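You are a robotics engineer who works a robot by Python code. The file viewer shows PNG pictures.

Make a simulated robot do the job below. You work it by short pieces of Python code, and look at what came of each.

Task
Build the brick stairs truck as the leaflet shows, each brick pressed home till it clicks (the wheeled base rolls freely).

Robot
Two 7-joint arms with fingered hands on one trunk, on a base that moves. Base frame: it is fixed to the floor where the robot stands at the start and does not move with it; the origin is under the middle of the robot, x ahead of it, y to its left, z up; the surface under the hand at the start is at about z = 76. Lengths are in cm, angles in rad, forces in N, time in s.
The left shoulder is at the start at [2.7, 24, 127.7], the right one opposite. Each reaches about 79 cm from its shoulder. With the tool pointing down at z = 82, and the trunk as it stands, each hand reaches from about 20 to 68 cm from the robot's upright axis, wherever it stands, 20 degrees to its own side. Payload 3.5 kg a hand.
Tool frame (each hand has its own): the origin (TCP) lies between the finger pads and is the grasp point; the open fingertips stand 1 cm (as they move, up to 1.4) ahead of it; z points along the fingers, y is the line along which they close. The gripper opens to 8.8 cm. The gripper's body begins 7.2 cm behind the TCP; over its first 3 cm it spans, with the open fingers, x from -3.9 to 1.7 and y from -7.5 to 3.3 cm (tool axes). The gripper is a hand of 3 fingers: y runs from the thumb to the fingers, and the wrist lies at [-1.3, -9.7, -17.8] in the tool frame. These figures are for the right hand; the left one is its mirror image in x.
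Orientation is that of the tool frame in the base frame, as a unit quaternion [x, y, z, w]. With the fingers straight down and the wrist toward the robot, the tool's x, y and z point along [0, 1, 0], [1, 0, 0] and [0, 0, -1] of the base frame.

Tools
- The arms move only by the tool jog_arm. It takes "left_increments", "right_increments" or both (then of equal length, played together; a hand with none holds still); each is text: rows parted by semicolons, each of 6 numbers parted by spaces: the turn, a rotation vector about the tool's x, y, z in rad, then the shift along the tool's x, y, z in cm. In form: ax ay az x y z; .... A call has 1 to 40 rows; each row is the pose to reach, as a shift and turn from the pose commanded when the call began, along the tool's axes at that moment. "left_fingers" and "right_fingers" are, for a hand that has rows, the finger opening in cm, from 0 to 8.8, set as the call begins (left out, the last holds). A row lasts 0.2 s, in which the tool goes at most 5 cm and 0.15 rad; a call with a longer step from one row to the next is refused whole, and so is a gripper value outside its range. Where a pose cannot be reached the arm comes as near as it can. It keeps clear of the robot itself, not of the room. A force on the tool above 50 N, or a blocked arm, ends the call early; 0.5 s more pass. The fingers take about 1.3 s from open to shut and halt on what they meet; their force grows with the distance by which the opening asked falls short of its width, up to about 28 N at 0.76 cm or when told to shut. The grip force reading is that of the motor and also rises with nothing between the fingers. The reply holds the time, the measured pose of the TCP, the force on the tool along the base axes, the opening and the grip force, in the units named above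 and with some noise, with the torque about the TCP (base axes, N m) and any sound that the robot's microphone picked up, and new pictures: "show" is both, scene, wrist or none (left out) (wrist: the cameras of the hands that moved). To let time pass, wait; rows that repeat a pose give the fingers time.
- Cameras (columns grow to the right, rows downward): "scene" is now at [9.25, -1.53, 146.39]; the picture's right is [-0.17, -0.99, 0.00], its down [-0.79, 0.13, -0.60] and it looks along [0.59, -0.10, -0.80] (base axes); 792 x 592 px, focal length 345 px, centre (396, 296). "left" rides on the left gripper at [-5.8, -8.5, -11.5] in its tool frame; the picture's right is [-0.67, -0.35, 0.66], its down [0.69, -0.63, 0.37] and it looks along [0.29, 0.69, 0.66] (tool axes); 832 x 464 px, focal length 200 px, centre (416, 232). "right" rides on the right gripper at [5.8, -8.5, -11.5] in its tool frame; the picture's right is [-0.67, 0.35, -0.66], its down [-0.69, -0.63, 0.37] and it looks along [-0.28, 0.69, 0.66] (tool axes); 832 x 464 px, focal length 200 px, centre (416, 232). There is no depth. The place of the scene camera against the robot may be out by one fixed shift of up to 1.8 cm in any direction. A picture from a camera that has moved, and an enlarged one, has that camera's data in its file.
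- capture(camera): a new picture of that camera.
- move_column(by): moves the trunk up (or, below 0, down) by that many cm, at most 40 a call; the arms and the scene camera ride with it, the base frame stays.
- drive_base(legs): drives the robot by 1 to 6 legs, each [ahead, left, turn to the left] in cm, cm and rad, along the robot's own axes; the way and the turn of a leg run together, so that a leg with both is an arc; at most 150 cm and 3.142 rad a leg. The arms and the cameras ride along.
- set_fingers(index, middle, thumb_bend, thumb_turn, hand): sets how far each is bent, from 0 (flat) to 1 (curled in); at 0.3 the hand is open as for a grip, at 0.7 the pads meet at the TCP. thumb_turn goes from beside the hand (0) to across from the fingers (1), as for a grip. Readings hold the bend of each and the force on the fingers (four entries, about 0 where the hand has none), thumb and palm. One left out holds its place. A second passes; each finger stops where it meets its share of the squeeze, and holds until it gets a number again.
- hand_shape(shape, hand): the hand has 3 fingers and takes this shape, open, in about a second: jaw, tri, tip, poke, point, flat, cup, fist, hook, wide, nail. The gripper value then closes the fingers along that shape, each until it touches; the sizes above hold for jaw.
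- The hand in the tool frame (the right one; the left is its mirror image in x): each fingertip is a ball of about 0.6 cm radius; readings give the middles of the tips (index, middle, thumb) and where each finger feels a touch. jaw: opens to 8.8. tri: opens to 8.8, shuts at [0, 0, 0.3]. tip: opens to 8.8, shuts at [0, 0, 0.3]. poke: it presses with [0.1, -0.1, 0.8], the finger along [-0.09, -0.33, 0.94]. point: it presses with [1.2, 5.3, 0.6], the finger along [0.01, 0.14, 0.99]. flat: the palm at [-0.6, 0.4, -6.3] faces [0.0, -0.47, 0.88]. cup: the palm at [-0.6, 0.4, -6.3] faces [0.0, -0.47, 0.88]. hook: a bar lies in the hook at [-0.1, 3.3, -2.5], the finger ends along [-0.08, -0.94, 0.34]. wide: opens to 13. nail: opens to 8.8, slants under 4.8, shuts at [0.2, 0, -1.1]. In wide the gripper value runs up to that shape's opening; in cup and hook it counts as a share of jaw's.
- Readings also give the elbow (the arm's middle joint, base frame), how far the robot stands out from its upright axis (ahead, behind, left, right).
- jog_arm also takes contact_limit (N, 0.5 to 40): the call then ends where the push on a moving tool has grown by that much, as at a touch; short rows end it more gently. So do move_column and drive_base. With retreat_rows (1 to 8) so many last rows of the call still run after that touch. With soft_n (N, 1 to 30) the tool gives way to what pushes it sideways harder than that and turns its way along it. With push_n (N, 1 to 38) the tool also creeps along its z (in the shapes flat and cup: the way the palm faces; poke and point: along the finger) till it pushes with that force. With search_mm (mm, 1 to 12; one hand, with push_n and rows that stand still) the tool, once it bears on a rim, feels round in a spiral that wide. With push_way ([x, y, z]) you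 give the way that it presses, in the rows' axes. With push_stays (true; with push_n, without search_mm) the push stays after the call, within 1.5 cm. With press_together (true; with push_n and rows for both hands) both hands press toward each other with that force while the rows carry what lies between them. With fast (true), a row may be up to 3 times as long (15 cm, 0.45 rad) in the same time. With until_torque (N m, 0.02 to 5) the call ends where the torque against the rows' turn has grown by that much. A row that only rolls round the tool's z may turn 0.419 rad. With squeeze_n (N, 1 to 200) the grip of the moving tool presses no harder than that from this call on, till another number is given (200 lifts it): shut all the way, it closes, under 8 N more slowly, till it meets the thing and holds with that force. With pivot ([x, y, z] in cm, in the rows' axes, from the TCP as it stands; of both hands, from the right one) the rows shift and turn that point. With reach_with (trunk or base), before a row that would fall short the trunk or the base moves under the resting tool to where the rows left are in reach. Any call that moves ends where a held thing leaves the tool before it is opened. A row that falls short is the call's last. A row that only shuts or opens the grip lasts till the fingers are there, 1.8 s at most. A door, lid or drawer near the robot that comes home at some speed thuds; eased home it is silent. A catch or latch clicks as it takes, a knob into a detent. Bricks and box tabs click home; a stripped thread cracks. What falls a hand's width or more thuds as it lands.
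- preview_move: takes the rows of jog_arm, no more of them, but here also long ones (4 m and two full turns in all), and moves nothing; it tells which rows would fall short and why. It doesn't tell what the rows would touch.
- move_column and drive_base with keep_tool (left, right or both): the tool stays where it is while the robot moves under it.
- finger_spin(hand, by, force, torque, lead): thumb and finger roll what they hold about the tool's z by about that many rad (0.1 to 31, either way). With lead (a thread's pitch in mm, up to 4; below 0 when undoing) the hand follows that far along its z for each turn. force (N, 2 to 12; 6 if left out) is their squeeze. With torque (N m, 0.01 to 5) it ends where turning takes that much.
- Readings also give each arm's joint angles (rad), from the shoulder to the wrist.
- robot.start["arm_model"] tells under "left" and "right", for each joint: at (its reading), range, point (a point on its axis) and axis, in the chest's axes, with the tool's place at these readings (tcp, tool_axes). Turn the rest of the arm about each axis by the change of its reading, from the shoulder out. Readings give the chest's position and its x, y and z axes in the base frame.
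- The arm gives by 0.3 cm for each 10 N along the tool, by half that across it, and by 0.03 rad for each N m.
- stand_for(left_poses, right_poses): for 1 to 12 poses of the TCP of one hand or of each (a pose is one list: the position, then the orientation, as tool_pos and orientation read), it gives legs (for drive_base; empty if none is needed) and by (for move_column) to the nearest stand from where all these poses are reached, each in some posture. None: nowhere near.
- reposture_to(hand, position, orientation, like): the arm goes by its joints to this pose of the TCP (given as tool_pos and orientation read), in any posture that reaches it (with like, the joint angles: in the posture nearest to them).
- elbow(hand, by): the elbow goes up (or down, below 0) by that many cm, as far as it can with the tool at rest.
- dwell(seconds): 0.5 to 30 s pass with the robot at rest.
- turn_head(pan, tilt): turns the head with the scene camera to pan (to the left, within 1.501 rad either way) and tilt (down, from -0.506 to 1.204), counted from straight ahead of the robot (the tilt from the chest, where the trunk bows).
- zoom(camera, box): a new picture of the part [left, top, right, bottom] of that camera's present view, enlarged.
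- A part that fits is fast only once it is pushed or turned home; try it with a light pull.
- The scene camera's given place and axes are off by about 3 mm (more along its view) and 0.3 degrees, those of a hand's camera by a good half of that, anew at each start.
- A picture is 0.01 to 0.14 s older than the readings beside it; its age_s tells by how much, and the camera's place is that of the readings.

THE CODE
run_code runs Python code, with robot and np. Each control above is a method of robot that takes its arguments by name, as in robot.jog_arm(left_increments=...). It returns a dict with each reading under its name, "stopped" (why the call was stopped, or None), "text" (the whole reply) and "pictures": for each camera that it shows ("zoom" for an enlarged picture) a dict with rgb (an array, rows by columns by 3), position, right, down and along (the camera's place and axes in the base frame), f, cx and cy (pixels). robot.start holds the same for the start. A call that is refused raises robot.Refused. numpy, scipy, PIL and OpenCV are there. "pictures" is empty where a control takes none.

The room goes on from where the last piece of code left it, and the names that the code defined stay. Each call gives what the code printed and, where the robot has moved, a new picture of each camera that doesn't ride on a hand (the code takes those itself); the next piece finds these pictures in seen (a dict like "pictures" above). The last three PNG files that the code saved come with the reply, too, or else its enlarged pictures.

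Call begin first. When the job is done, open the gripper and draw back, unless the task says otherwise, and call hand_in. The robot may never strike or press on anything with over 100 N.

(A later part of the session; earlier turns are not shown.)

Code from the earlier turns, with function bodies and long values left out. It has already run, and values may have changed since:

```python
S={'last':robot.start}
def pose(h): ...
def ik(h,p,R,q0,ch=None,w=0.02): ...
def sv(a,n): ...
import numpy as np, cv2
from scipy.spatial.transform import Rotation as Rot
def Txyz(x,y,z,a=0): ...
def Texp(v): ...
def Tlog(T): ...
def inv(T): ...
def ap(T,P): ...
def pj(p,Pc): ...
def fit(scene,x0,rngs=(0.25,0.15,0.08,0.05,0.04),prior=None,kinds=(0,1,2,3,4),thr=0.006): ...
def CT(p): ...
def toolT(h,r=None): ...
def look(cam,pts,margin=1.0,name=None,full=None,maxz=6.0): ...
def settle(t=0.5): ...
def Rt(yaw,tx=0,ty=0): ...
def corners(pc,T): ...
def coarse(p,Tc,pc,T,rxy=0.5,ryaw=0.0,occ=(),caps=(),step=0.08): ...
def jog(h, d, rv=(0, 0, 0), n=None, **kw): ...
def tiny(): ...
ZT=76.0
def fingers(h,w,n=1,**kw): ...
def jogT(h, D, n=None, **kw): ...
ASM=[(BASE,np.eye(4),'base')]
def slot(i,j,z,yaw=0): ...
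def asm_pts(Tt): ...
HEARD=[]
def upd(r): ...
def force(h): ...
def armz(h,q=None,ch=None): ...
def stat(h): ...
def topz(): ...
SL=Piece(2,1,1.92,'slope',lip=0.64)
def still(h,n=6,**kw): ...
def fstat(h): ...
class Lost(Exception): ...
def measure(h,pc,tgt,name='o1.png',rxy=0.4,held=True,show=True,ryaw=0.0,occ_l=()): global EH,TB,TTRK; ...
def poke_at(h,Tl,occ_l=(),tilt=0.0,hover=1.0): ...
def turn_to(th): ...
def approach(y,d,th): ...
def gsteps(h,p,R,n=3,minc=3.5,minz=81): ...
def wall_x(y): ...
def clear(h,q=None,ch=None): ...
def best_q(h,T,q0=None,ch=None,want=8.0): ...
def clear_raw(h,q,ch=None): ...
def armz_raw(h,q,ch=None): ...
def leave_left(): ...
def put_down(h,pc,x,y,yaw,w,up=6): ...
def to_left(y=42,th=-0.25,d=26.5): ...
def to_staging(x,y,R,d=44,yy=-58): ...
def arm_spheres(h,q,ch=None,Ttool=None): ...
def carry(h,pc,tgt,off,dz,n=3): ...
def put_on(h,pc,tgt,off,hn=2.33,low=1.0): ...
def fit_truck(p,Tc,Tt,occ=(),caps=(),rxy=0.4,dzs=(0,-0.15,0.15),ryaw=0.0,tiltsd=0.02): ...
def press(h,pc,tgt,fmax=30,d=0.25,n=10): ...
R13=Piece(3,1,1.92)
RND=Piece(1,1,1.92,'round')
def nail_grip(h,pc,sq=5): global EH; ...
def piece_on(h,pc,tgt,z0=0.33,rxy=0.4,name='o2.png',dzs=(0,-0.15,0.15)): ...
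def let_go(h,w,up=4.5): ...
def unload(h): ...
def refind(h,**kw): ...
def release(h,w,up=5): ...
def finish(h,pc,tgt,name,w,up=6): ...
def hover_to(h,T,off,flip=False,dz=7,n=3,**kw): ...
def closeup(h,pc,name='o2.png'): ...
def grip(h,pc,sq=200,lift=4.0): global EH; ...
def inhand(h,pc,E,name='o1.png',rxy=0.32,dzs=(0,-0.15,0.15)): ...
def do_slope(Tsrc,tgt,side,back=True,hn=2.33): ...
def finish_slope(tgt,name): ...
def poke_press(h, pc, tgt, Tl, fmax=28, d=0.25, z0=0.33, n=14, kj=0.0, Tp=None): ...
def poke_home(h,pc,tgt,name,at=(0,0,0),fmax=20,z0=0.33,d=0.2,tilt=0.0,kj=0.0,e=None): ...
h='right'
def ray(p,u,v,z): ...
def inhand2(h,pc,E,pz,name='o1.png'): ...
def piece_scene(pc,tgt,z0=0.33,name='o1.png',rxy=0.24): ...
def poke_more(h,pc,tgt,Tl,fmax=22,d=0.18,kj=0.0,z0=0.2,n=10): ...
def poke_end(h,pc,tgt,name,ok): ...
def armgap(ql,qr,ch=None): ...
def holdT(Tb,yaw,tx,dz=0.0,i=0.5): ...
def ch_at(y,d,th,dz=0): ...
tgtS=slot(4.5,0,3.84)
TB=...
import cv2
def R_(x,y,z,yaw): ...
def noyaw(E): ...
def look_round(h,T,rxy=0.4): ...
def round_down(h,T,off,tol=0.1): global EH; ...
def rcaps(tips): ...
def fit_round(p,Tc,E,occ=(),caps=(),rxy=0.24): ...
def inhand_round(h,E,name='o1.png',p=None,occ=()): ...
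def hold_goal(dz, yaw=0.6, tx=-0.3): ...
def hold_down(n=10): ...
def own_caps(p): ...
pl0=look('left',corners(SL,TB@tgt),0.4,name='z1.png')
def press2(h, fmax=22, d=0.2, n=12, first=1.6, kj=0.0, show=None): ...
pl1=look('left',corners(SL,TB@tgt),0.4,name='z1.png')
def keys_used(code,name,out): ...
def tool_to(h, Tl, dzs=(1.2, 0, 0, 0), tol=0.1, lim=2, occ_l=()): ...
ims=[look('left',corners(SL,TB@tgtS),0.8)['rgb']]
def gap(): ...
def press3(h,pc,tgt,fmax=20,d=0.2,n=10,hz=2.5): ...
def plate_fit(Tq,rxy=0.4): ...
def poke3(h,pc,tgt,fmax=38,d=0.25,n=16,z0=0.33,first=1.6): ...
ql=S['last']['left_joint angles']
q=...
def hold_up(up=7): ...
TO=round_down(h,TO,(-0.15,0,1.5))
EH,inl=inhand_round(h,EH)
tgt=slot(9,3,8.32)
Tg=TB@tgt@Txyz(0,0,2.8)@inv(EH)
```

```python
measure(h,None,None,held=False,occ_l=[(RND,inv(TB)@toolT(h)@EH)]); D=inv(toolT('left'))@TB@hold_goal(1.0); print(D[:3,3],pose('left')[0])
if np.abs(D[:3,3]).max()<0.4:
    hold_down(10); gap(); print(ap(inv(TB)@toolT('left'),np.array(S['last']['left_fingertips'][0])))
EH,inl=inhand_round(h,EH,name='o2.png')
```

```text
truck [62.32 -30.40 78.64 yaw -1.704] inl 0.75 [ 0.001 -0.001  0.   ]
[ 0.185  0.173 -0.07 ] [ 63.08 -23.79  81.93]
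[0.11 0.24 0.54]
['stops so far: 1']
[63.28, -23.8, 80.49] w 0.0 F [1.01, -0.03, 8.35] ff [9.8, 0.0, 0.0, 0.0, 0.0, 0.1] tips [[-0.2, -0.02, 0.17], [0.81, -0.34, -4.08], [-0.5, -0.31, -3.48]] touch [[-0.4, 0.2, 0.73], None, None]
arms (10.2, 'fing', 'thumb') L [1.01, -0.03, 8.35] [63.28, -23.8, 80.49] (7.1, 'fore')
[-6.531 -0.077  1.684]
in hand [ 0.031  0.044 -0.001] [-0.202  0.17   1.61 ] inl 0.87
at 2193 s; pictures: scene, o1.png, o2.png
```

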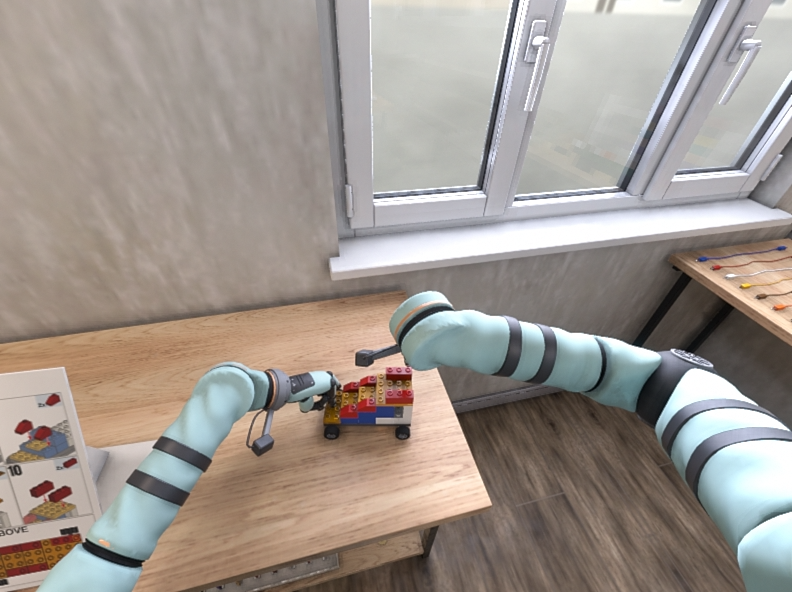

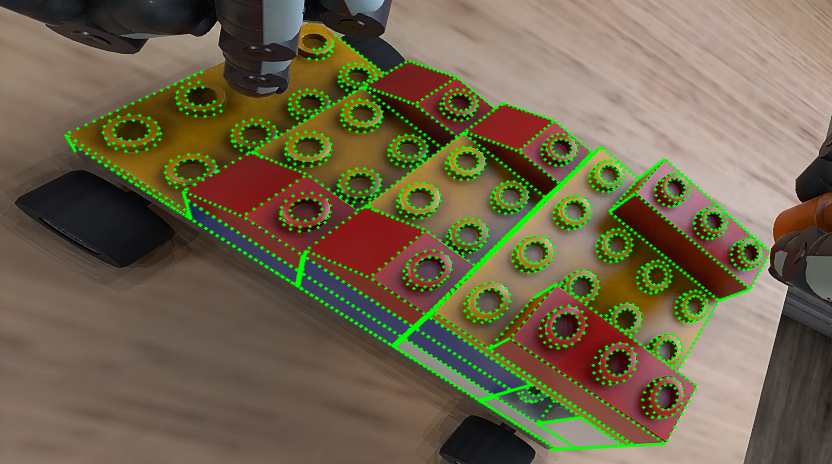

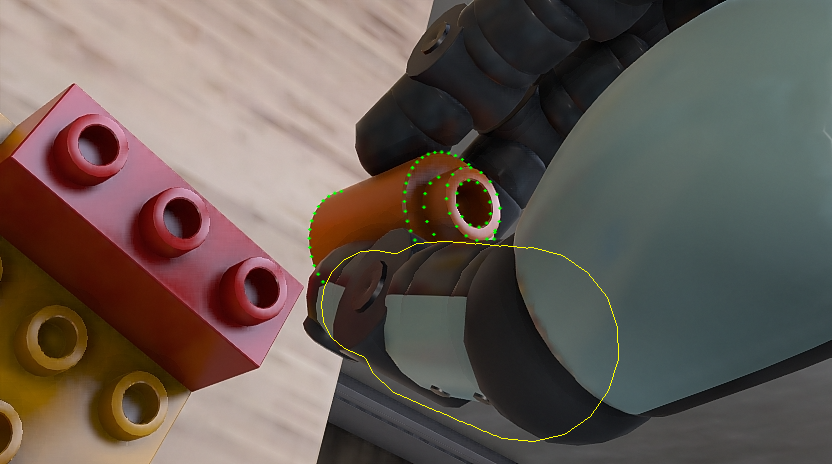

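```python
def meas_round():
    global EH
    measure(h,None,None,held=False,occ_l=[(RND,inv(TB)@toolT(h)@EH)],name=None,show=False,rxy=0.24)
    oc=[(q,TTRK@t) for q,t,_ in ASM]; E2,inl=inhand_round(h,EH,name='o1.png',occ=oc)
    if inl<0.6: raise Lost('round')
    EH=E2; Er=inv(TTRK@tgt)@EH; e=Tlog(Er); print('  err',e); return Er
def step_round(Er,pos,lim=2):
    e=Tlog(Er); d=np.array(pos,float)-Er[:3,3]; d[:2]*=(0.8 if np.abs(d[:2]).max()<0.2 else 1)
    r=jog(h,TB[:3,:3]@d,contact_limit=lim)
    if r['stopped']: print('STOP')
    F=force(h); print('F',F); return meas_round(),F
def left_view(name='z1.png'):
    p=look('left',np.r_[corners(RND,toolT(h)@EH),corners(R13,TB@slot(8,3,6.4))],0.4,name=name); return p
Er=meas_round(); Er,F=step_round(Er,(0,0,1.3)); Er,F=step_round(Er,(0,0,0.7)); p=left_view(); fstat(h)
```

```text
in hand [ 0.033  0.042 -0.001] [-0.19   0.148  1.582] inl 0.87
  err [-0.037 -0.056  2.771  0.016  0.033  0.004]
F [-0.04  0.   -0.18]
in hand [ 0.006  0.037 -0.   ] [-0.162  0.208  1.648] inl 0.84
  err [-0.023 -0.094  1.176  0.042  0.028  0.004]
F [0.   0.36 0.17]
in hand [ 0.018  0.035 -0.   ] [-0.174  0.173  1.601] inl 0.91
  err [0.074 0.004 0.797 0.03  0.027 0.004]
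[63.51, -37.68, 89.83] w 0.74 F [-0.01, -0.46, -0.04] ff [3.8, 4.7, 0.1, 0.1, 6.4, 0.1] tips [[0.54, 0.99, 0.39], [-0.85, 1.03, 0.37], [0.05, -1.11, 0.31]] touch [[0.27, 0.79, 0.32], [-0.56, 0.65, 0.33], [-0.14, -0.72, 0.24]]
at 2197 s; pictures: scene, o1.png, z1.png
```

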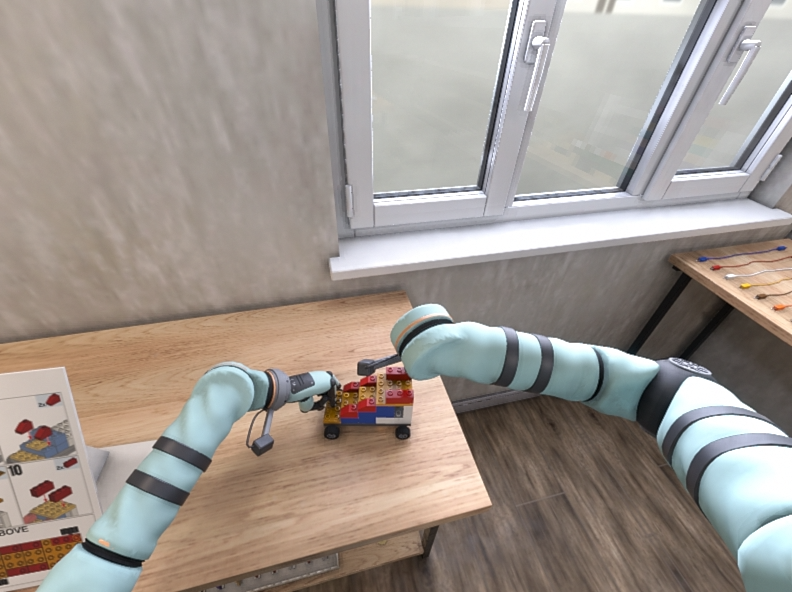

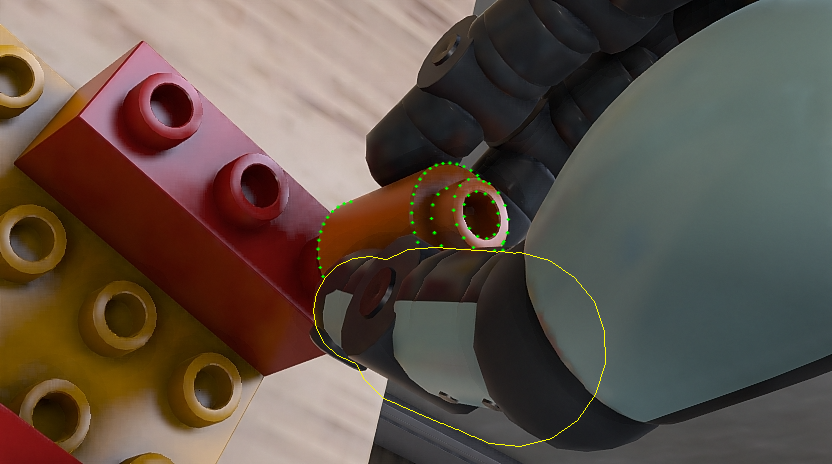

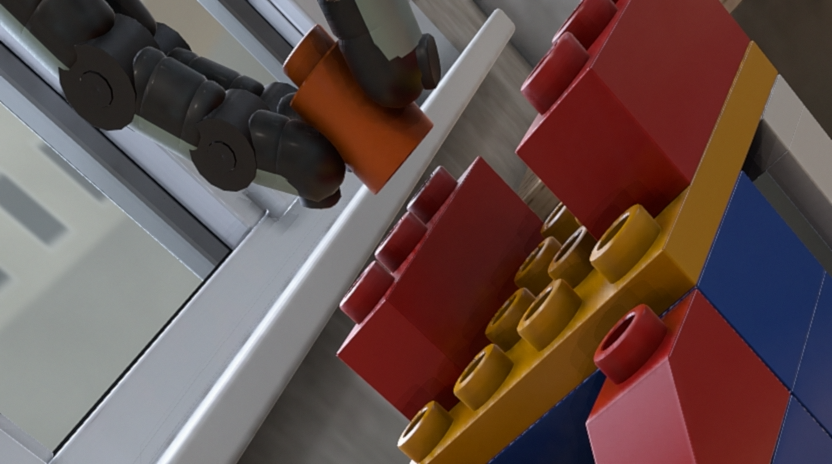

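```python
ZR=1.42
def fit_round(p,Tc,E,occ=(),caps=(),rxy=0.16):
    E=E.copy(); los=E[:3,3]-Tc[:3,3]; E[:3,3]+=los*(ZR-E[2,3])/los[2]
    T1,s=coarse(p,Tc,RND,E,rxy,occ=occ,caps=caps)
    x,info=fit(lambda x:[(p,Tc,RND,T1@Texp(np.r_[x[0],x[1],0,x[2],x[3],0]),occ,caps)],np.zeros(4),(0.12,0.1,0.08,0.06,0.05,0.04),prior=[1,1,0.2,0.2])
    return noyaw(T1@Texp(np.r_[x[0],x[1],0,x[2],x[3],0])),info
Er=meas_round()
for k in range(4):
    Er,F=step_round(Er,(0,0,0.58))
    if np.abs(Er[:2,3]).max()<0.05 and Er[2,3]<0.7: break
p=left_view()
```

```text
in hand [ 0.003  0.021 -0.   ] [-0.111  0.059  1.421] inl 0.83
  err [-0.002 -0.12   0.971  0.045  0.013  0.004]
F [ 0.04 -0.15 -0.06]
in hand [ 0.014  0.016 -0.   ] [-0.116  0.031  1.42 ] inl 0.84
  err [-0.114 -0.166  0.617  0.035  0.007  0.003]
F [ 0.03 -0.31  0.19]
in hand [ 0.012  0.018 -0.   ] [-0.113  0.036  1.42 ] inl 0.83
  err [-0.103  0.011  0.579  0.036  0.01   0.004]
F [-0.41  0.14  0.05]
in hand [ 0.013  0.022 -0.   ] [-0.1    0.047  1.42 ] inl 0.83
  err [0.019 0.014 0.636 0.035 0.014 0.004]
at 2200 s; pictures: scene, o1.png, z1.png
```

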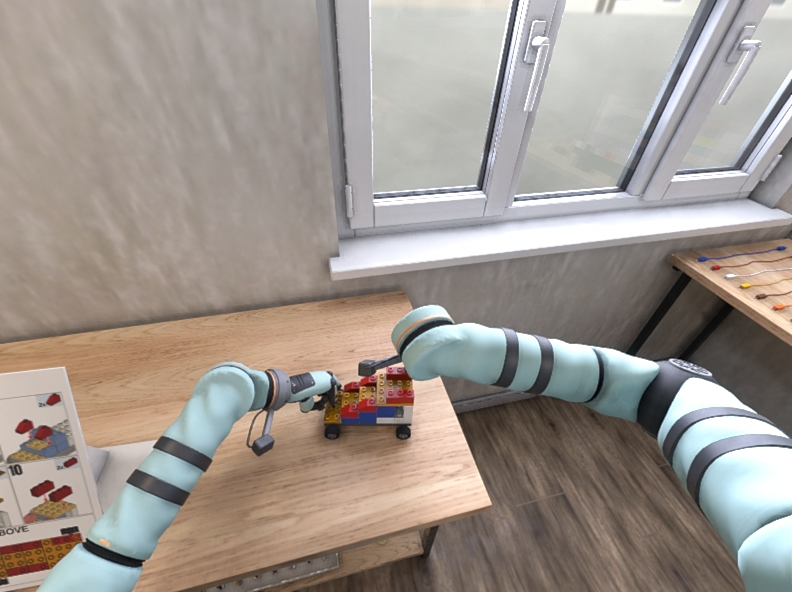

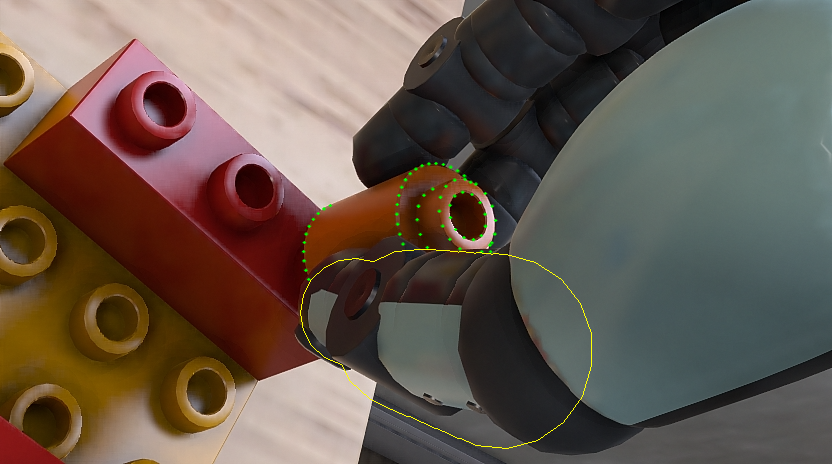

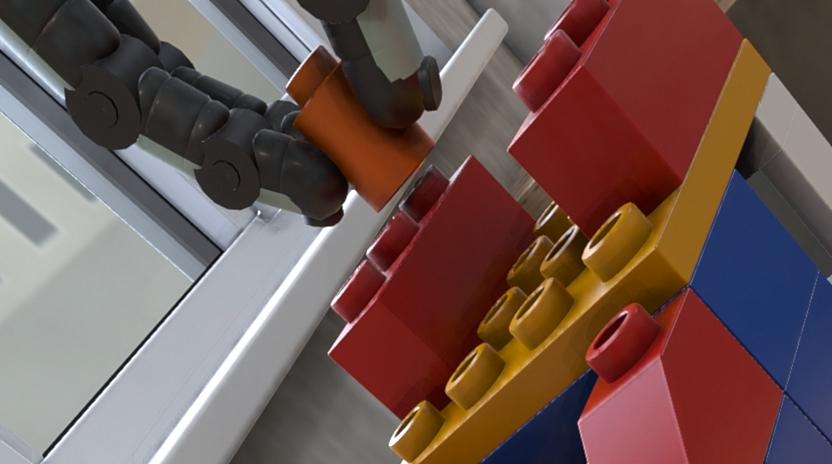

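```python
n0=len(HEARD); ok=False
for k in range(9):
    d=-Er[:3,3].copy(); d[:2]=np.clip(d[:2]*0.7,-0.08,0.08); d[2]=-0.16
    jog(h,TB[:3,:3]@d); r=settle(1.3); F=np.array(r[h+'_mean force']); print('F',F,'L',r['left_mean force'])
    if any('click' in s for _,s in HEARD[n0:]): print('CLICKED'); ok=True; break
    Er=meas_round(); e=Tlog(Er)
    if F[2]>8.5 or np.abs(e[3:5]).max()>0.15 or (F[2]>2 and np.abs(e[:2]).max()>0.14): break
p=left_view(); fstat(h)
```

```text
F [-0.1   0.22  0.17] L [-1.2, -0.21, 9.23]
in hand [ 0.027  0.02  -0.   ] [-0.098  0.023  1.42 ] inl 0.86
  err [ 0.007 -0.025  0.444  0.021  0.012  0.004]
F [-0.69 -0.67  1.76] L [-2.86, 0.98, 9.22]
in hand [ 0.051 -0.038  0.001] [-0.171 -0.017  1.42 ] inl 0.80
  err [-0.058 -0.047  0.307 -0.002 -0.047  0.001]
F [-0.92 -0.43  3.13] L [-2.36, 0.79, 9.83]
in hand [ 0.054 -0.041  0.001] [-0.23   0.066  1.422] inl 0.92
  err [ 0.029  0.04   0.196 -0.005 -0.048  0.001]
F [-1.24 -0.6   3.4 ] L [-1.15, 1.17, 9.61]
in hand [ 0.076 -0.07   0.003] [-0.261  0.022  1.416] inl 0.84
  err [ 0.029  0.013  0.016 -0.027 -0.078 -0.001]
F [-1.87 -1.03  5.27] L [-0.58, 1.42, 9.22]
in hand [ 0.072 -0.028  0.001] [-0.241  0.042  1.423] inl 0.92
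  err [ 0.033  0.058 -0.045 -0.022 -0.036  0.001]
   >> 2209.9 heard: click
F [-2.67 -2.1   8.72] L [-0.24, 2.6, 9.07]
CLICKED
[63.52, -37.78, 88.64] w 0.91 F [-2.74, -1.81, 8.02] ff [4.3, 5.6, 0.0, 0.1, 10.4, 0.1] tips [[0.63, 0.85, 0.27], [-0.88, 0.86, 0.24], [0.03, -1.07, 0.22]] touch [[0.29, 0.56, 0.32], [-0.68, 0.72, 0.29], [-0.09, -0.72, 0.23]]
at 2212 s; pictures: scene, o1.png, z1.png
```

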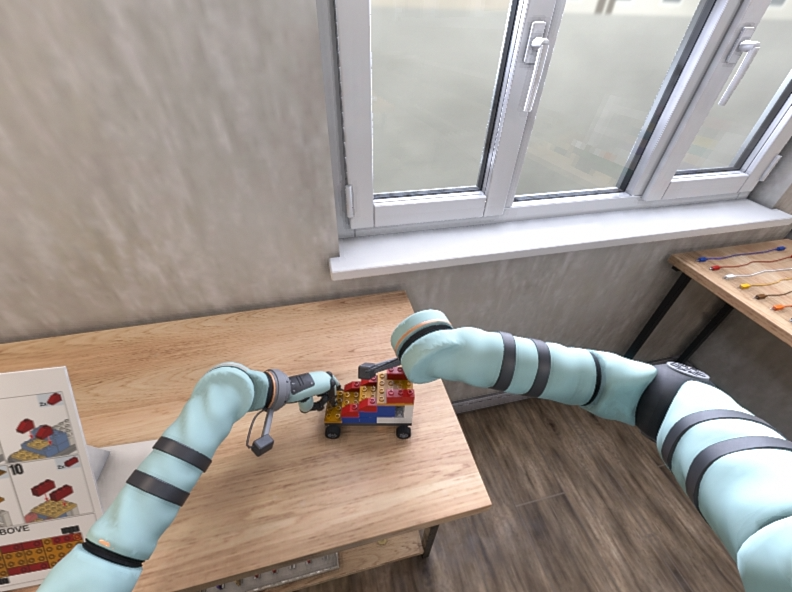

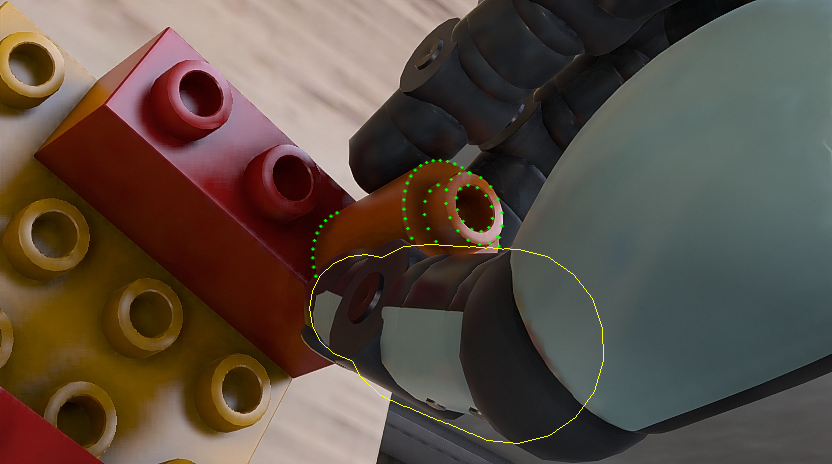

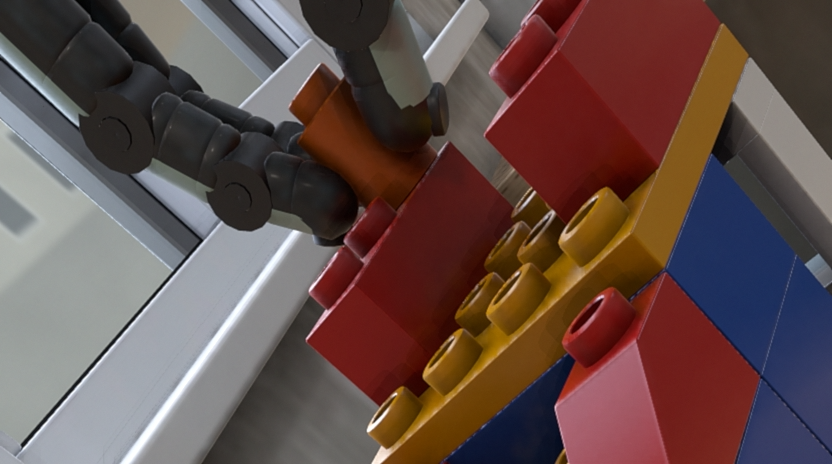

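```python
release(h,3.0,6); ASM.append((RND,tgt,'round')); settle(); refind(h); gap()
look('left',asm_pts(TB),0.3,name='z1.png')
gsteps(h,[63,-46,96],Rt(0.0),2); look('scene',asm_pts(TB),1.5,name='z2.png')
```

```text
released 2.97 [0.33, -0.27, -0.33] [0.0, 0.0, 0.0, 0.0, 0.1, 0.0]
truck [62.27 -30.64 78.41 yaw -1.707] inl 0.75 [ 0.001 -0.     0.   ]
arms (11.9, 'fing', 'thumb') L [-2.85, 0.32, 10.08] [62.96, -23.67, 80.62] (7.1, 'fore')
right tcp [62.99, -45.95, 95.93] elbow [39.66, -72.14, 108.99] q [0.805, 1.093, -0.651, 2.149, 1.309, -1.824, 1.703] leaf (31.8, 'wall-fing') armz 102.8
at 2222 s; pictures: scene, o1.png, z1.png, z2.png
```

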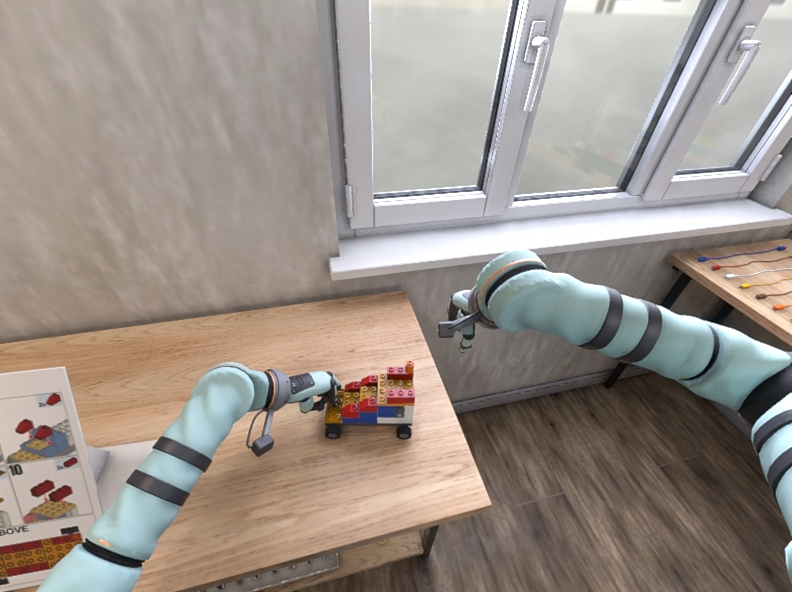

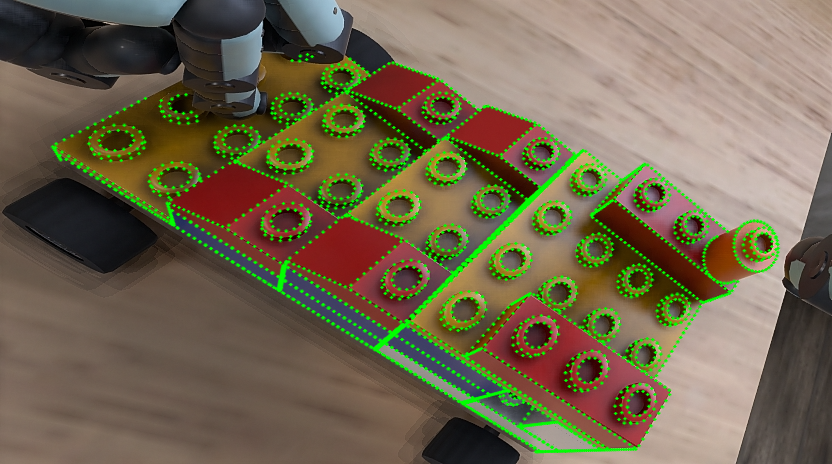

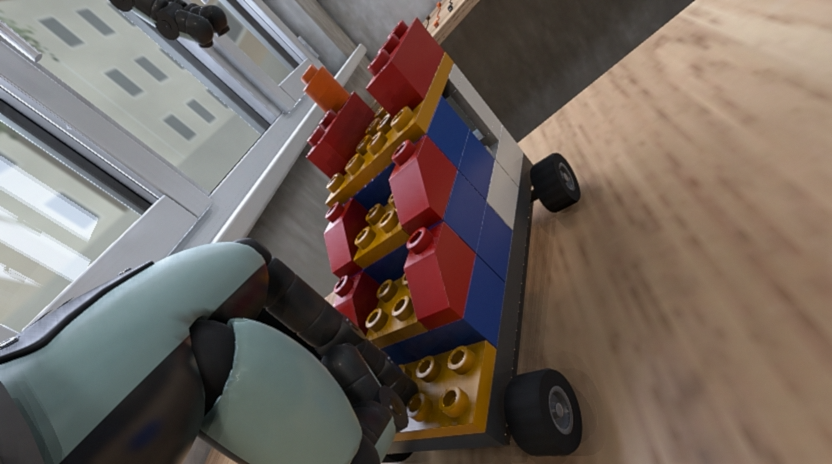

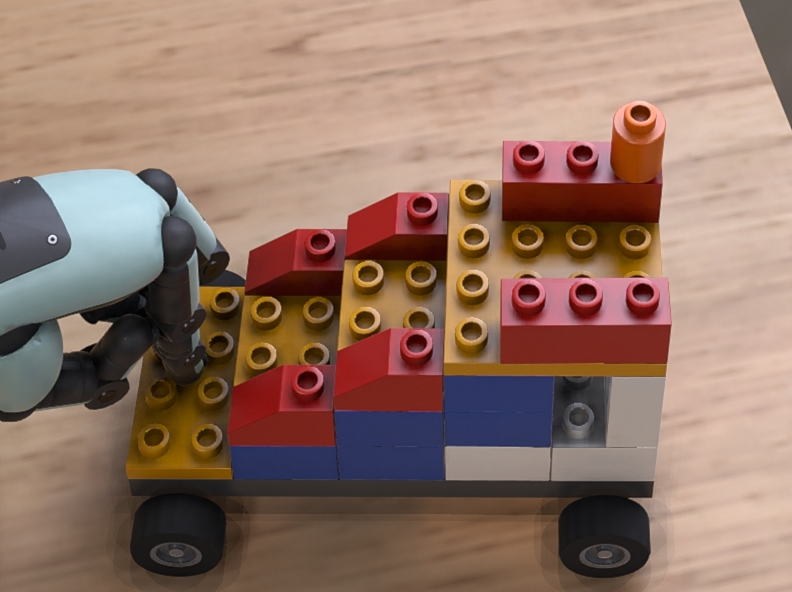

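```python
def ecc(a,b,mask,mode,W=None):
    ga=cv2.GaussianBlur(cv2.cvtColor(a,cv2.COLOR_RGB2GRAY).astype(np.float32)+0.5*a[...,0].astype(np.float32),(0,0),1.2); gb=cv2.GaussianBlur(cv2.cvtColor(b,cv2.COLOR_RGB2GRAY).astype(np.float32)+0.5*b[...,0].astype(np.float32),(0,0),1.2)
    return ga,gb
def track(a,b,pts,guess,win=14):
    ga,gb=ecc(a,b,None,None); ga=np.clip(ga/1.5,0,255).astype(np.uint8); gb=np.clip(gb/1.5,0,255).astype(np.uint8)
    p0=np.array(pts,np.float32).reshape(-1,1,2); p1,st,er=cv2.calcOpticalFlowPyrLK(ga,gb,p0,p0+np.float32(guess),winSize=(2*win+1,2*win+1),maxLevel=1,flags=cv2.OPTFLOW_USE_INITIAL_FLOW,criteria=(3,60,0.001)); return p0[:,0],p1[:,0]
# corners on the truck's near face: fixed bricks first, then two corners of the slope
fixed=[(611,284),(636,162),(707,243),(690,369),(579,440),(657,59),(720,140),(459,431)]; slope=[(438,305),(357,363)]
p0,p1=track(ims[0],ims[1],fixed+slope,(-12,-8)); Hm,_=cv2.findHomography(p0[:8],p1[:8]); res=p1-cv2.perspectiveTransform(p0[None],Hm)[0]
print('pull 3.5 N, residual px (65 px per cm):'); print(np.round(res,2))
fixed=[(622,286),(648,157),(720,240),(703,370),(592,449),(668,49),(734,133),(467,438)]; slope=[(447,314),(363,369)]
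p0,p1=track(pl0['rgb'],pl1['rgb'],fixed+slope,(-5,-22)); Hm,_=cv2.findHomography(p0[:8],p1[:8]); res=p1-cv2.perspectiveTransform(p0[None],Hm)[0]
print('press 23 N, residual px:'); print(np.round(res,2))
look('left',corners(SL,TB@tgtS),0.1,name='z1.png'); look('scene',corners(SL,TB@tgtS),0.3,name='z2.png')
```

```text
pull 3.5 N, residual px (65 px per cm):
[[ 0.39 -0.09]
 [ 0.28  0.11]
 [-0.22  0.58]
 [-0.07 -0.06]
 [ 0.03 -0.04]
 [-0.27  0.15]
 [ 0.06 -0.61]
 [-0.18 -0.03]
 [-0.73 -2.64]
 [-2.71 -4.63]]
press 23 N, residual px:
[[ 0.01 -0.17]
 [-0.03  0.16]
 [ 0.13 -0.17]
 [-0.05 -0.19]
 [-0.18  0.25]
 [-0.15 -0.2 ]
 [ 0.13  0.36]
 [ 0.14 -0.03]
 [ 0.13  2.45]
 [ 2.48  5.54]]
at 2222 s; pictures: z1.png, z2.png
```

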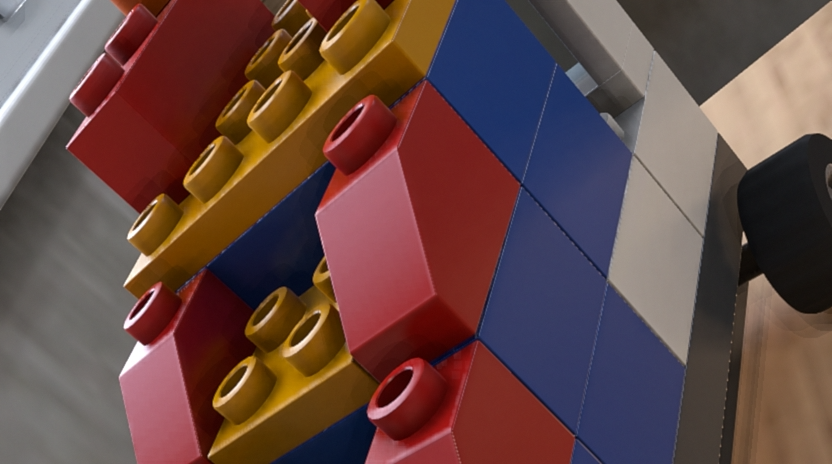

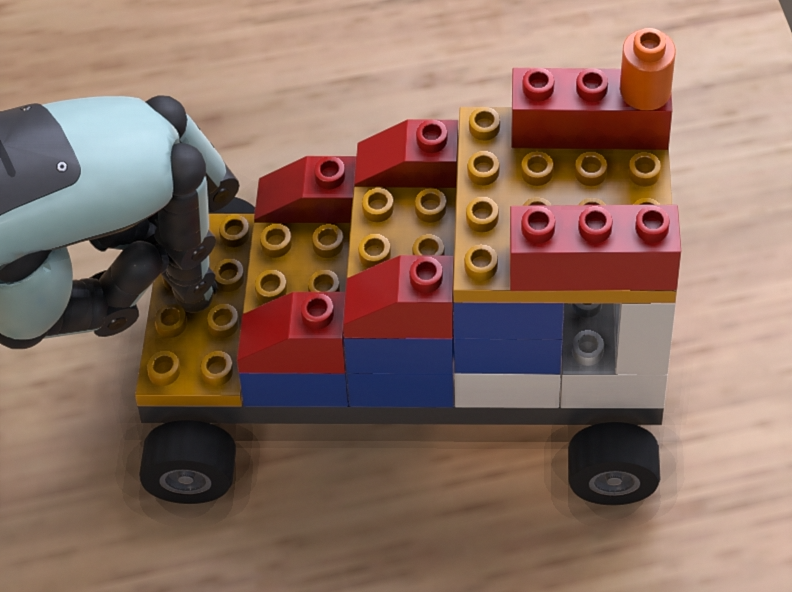

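```python
upd(robot.hand_shape(shape='poke',hand=h))
ASM[:]=[a for a in ASM if a[2]!='slope45near']; tgt=tgtS
gsteps(h,[56,-38,96],Rt(-0.1,-0.15),2); gsteps(h,[58,-31,94],Rt(-0.12,-0.28),2); gap()
Tp=tgt@Txyz(0,0,0.03); Tl=tgt.copy(); Tl[:3,3]=ap(Tp,np.array([0.3,0.0,1.92+0.35]))
poke_at(h,Tl,[(SL,Tp)],tilt=-0.28,hover=1.2); stat(h); gap()
pr0=look(h,corners(SL,TB@tgt),0.5,name='z1.png'); pl2=look('left',corners(SL,TB@tgt),0.1,name='z2.png')
```

```text
right tcp [55.72, -37.84, 95.96] elbow [43.48, -65.86, 105.4] q [0.909, 0.86, -0.909, 2.409, 1.325, -2.426, 2.436] leaf (36.9, 'cam') armz 99.4
right tcp [57.91, -31.04, 94.09] elbow [45.27, -58.38, 102.53] q [0.974, 0.6, -1.066, 2.208, 1.136, -2.541, 2.538] leaf (29.2, 'cam') armz 96.6
arms (8.1, 'fing', 'fing') L None [62.98, -23.66, 80.62] (7.0, 'fore')
poke off [ 0.041 -0.353  1.656]
poke off [0.066 0.012 0.373]
poke off [ 0.039 -0.103  0.021]
poke off [-0.083 -0.004  0.026]
right tcp [59.72, -30.85, 87.38] elbow [45.15, -58.99, 102.72] q [0.981, 0.618, -1.25, 2.039, 0.85, -2.196, 2.45] leaf (28.0, 'cam') armz 93.6
arms (3.7, 'fing', 'fing') L [-1.77, 0.27, 9.63] [63.2, -23.78, 80.55] (7.2, 'fore')
at 2234 s; pictures: scene, z1.png, z2.png
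```

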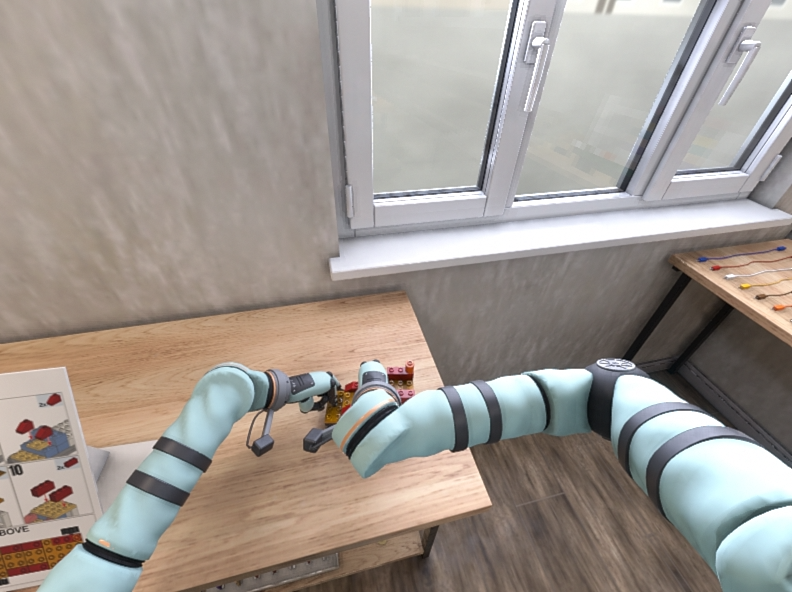

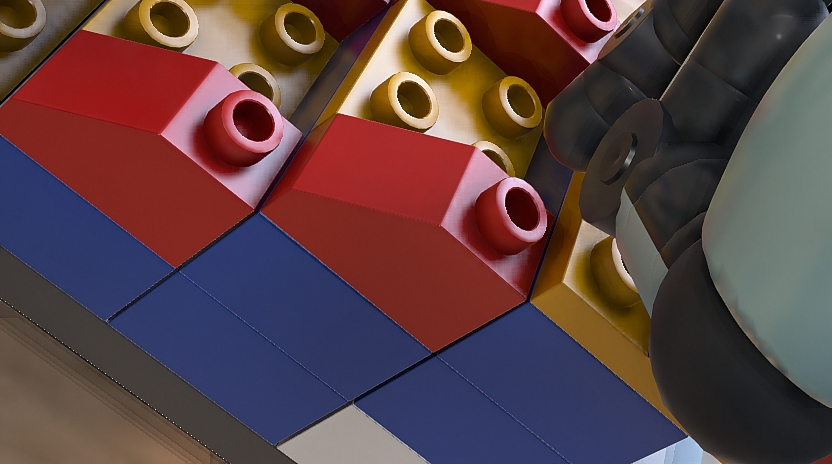

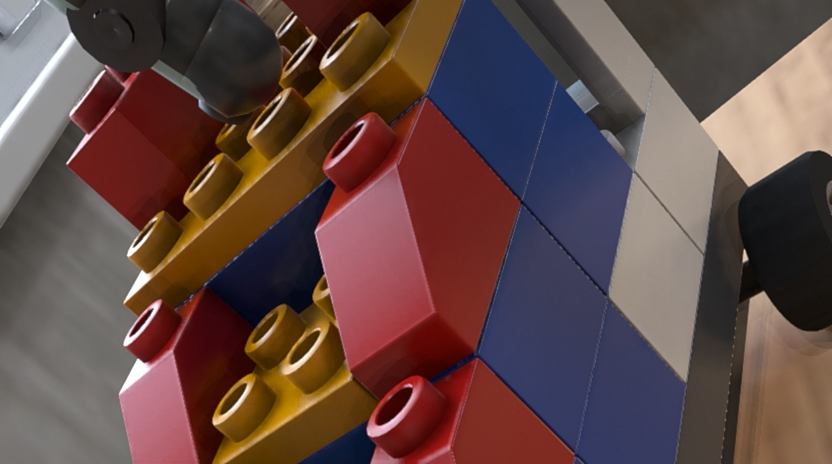

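```python
def press4(h,fmax=20,d=0.17,n=14,first=1.9):
    n0=len(HEARD)
    if first: jog(h,[0,0,-first],n=5,contact_limit=1.5)
    for k in range(n):
        r=settle(1.5); F=np.array(r[h+'_mean force']); print('F',F,'L',r['left_mean force'],'tip',ap(inv(TB@tgt)@toolT(h),np.array(r[h+'_fingertips'][0])))
        if any('click' in s for _,s in HEARD[n0:]): print('CLICKED'); return True
        if F[2]>fmax or np.hypot(F[0],F[1])>7: break
        lat=np.clip(0.03*F[:2],-0.08,0.08)*(F[2]>1.5); jog(h,[lat[0],lat[1],-d])
    return False
ok=press4(h); pr1=look(h,corners(SL,TB@tgt),0.5,name='z1.png'); pl3=look('left',corners(SL,TB@tgt),0.1,name='z2.png')
```

```text
F [0.05 0.09 0.72] L [-1.72, 0.15, 9.64] tip [ 0.167 -0.293  2.991]
F [-0.65  0.43  2.48] L [-1.43, -0.03, 9.52] tip [ 0.294 -0.015  2.84 ]
F [0.55 1.42 5.63] L [-1.91, -0.84, 9.58] tip [0.153 0.198 2.633]
F [1.68 3.1  4.71] L [-2.69, -3.17, 9.46] tip [0.191 0.103 2.466]
F [-0.96  3.    8.04] L [0.61, -2.75, 10.3] tip [0.3   0.184 2.488]
F [-1.45  1.57 10.21] L [1.71, -1.79, 10.65] tip [0.04  0.197 2.216]
F [-3.32  2.61 14.19] L [1.49, -2.18, 9.9] tip [0.104 0.232 2.252]
F [-2.55  1.69 17.04] L [1.66, -1.62, 10.25] tip [-0.079  0.346  2.456]
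F [-0.69  0.   22.22] L [2.05, -0.28, 10.17] tip [-0.097  0.027  2.189]
at 2254 s; pictures: scene, z1.png, z2.png
```

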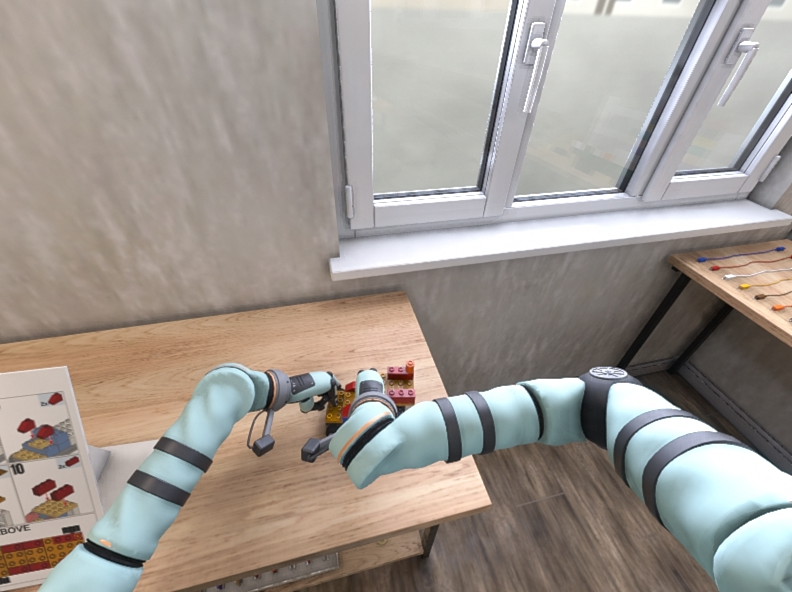

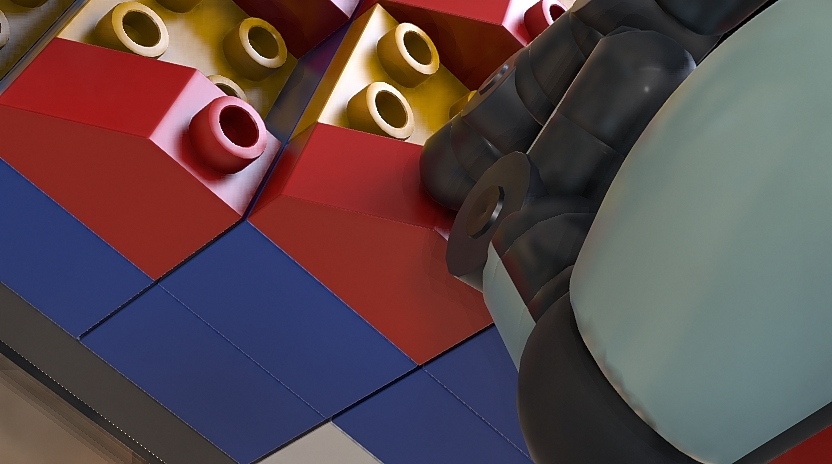

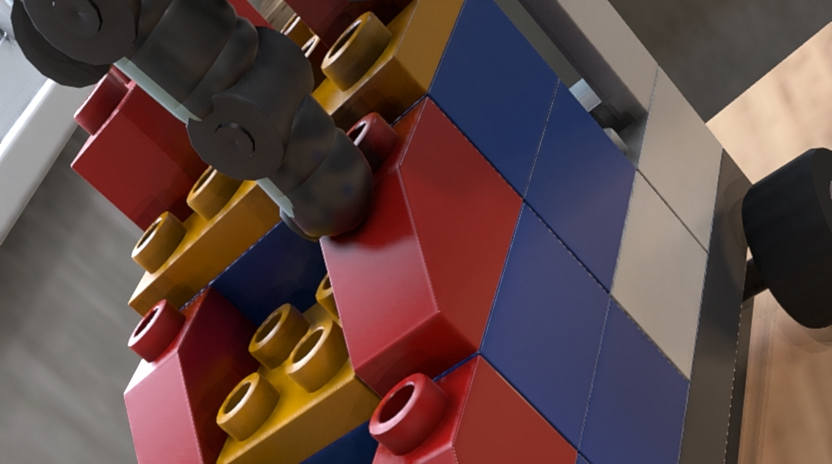

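```python
def wig(dv,t=1.5):
    jog(h,TB[:3,:3]@np.array(dv,float)); r=settle(t); F=np.array(r[h+'_mean force'])
    print('F(truck axes)',np.round(TB[:3,:3].T@F,1),'L',r['left_mean force'],'tip',ap(inv(TB@tgt)@toolT(h),np.array(r[h+'_fingertips'][0]))); return TB[:3,:3].T@F
n0=len(HEARD); clicked=lambda: any('click' in s for _,s in HEARD[n0:])
for k in range(4):
    F=wig([0,-0.09,0.02])
    if clicked() or F[1]>2.6: break
a=look('left',corners(SL,TB@tgt),0.1)['rgb']; b=look(h,corners(SL,TB@tgt),0.5)['rgb']; sv(np.vstack([a,b]),'z1.png'); print(clicked())
```

```text
F(truck axes) [ 0.9  1.4 19.6] L [0.95, 0.52, 10.32] tip [-0.118 -0.064  2.169]
F(truck axes) [-0.2  2.2 19.3] L [0.07, 0.19, 10.38] tip [-0.067 -0.067  2.169]
F(truck axes) [ 0.7  3.8 19.4] L [0.07, 0.44, 10.55] tip [-0.185  0.035  2.199]
False
at 2261 s; pictures: scene, z1.png
```

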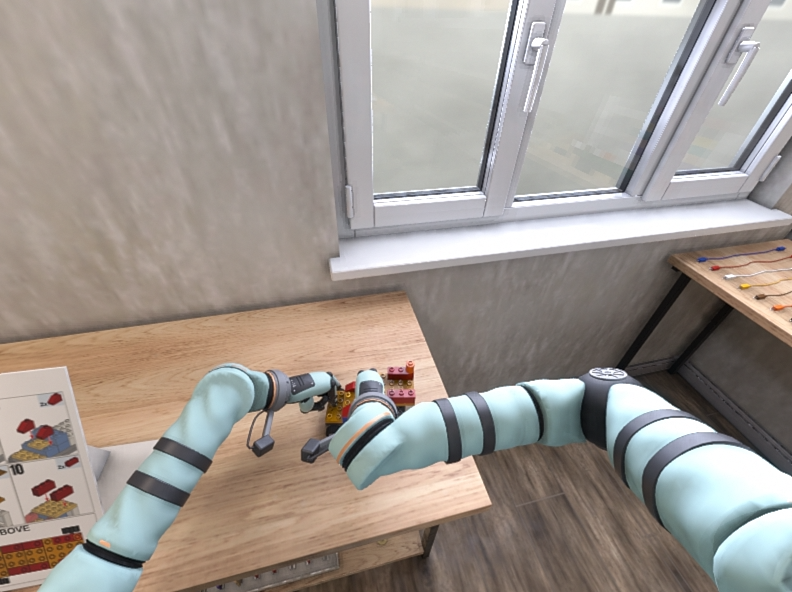

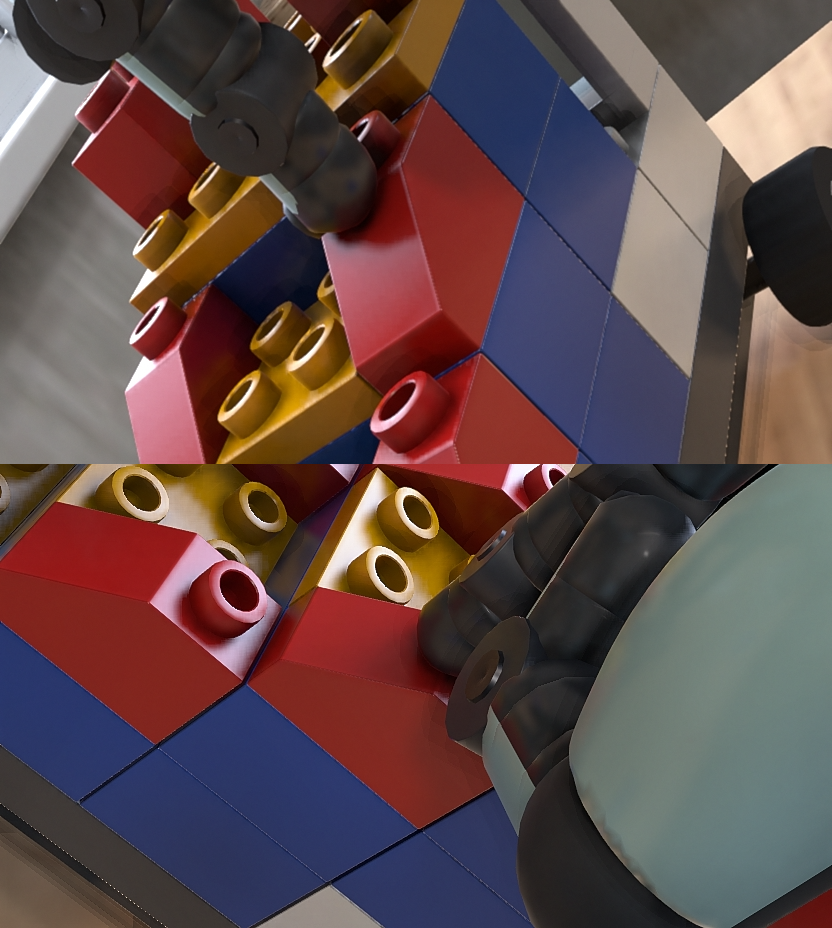

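```python
BOX=None
def lz():
    return look('left',corners(SL,TB0@tgtS),0.9)
TB0=TB.copy()
def rel_move(pa,pb,ref,tests):
    # image shift of test corners against a local affine map of nearby fixed corners (points in the truck frame)
    Pa=lambda p,P: pj(p,ap(inv(CT(p))@TB0,np.array(P,float)))
    u=Pa(pa,ref+tests); g=(Pa(pb,ref)-Pa(pa,ref)).mean(0)
    ga,gb=[np.clip((cv2.cvtColor(p['rgb'],cv2.COLOR_RGB2GRAY).astype(np.float32)+0.5*p['rgb'][...,0])/1.5,0,255).astype(np.uint8) for p in (pa,pb)]
    p0=u.astype(np.float32).reshape(-1,1,2); p1,st,er=cv2.calcOpticalFlowPyrLK(ga,gb,p0,None,winSize=(27,27),maxLevel=2,criteria=(3,60,0.001)); p0=p0[:,0]; p1=p1[:,0]; n=len(ref)
    A=np.c_[p0,np.ones(len(p0))]; M=np.linalg.lstsq(A[:n],p1[:n],rcond=None)[0]; res=p1-A@M
    img=pa['rgb'].copy()
    for k,(x,y) in enumerate(p0): cv2.circle(img,(int(x),int(y)),13,(0,255,0) if k<n else (0,255,255),1)
    sv(img,'o1.png'); print('ref rms %.2f'%np.sqrt((res[:n]**2).mean()),'tests',np.round(res[n:],2).tolist())
z0=0.64
REF=[[-1.6,-3.175,z0+1.92],[1.6,-3.175,z0+1.92],[4.8,-3.175,z0+3.84],[-2.4,-2.4,z0+4.25],[-0.8,0.8,z0+4.89],[-0.8,-0.8,z0+4.89],[2.4,0.8,z0+6.81],[2.4,2.4,z0+6.81],[1.6,3.175,z0+6.4],[2.4,-2.4,z0+6.81]]
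TEST=[[-1.575,-3.175,z0+3.84+0.85],[0,-3.175,z0+5.76],[1.575,-3.175,z0+5.76],[0.8,2.4,z0+6.17],[0,3.175,z0+5.76]]
pa=lz()
for k in range(8):
    F=wig([0,0.12,0.0],1.0)
    if clicked() or F[1]<-3.3: break
pb=lz(); rel_move(pa,pb,REF,TEST); print(clicked()); sv(np.vstack([pa['rgb'],pb['rgb']]),'z1.png')
```

```text
F(truck axes) [-0.4  3.8 19.5] L [-0.2, -0.3, 10.7] tip [-0.131  0.083  2.209]
F(truck axes) [-0.1  2.2 19.8] L [0.04, 0.2, 10.45] tip [-0.275  0.181  2.317]
F(truck axes) [ 0.6 -0.7 19.7] L [0.48, 0.59, 10.32] tip [-0.153  0.125  2.291]
F(truck axes) [-0.3 -3.2 19.6] L [0.94, -0.62, 9.78] tip [-0.122  0.12   2.301]
F(truck axes) [-1.1 -5.  19.7] L [1.31, -1.1, 9.2] tip [-0.061  0.152  2.31 ]
ref rms 1.08 tests [[-0.87, -0.4], [-0.82, -0.26], [-0.13, -0.55], [0.79, -0.62], [0.8, -0.16]]
False
at 2269 s; pictures: scene, o1.png, z1.png
```

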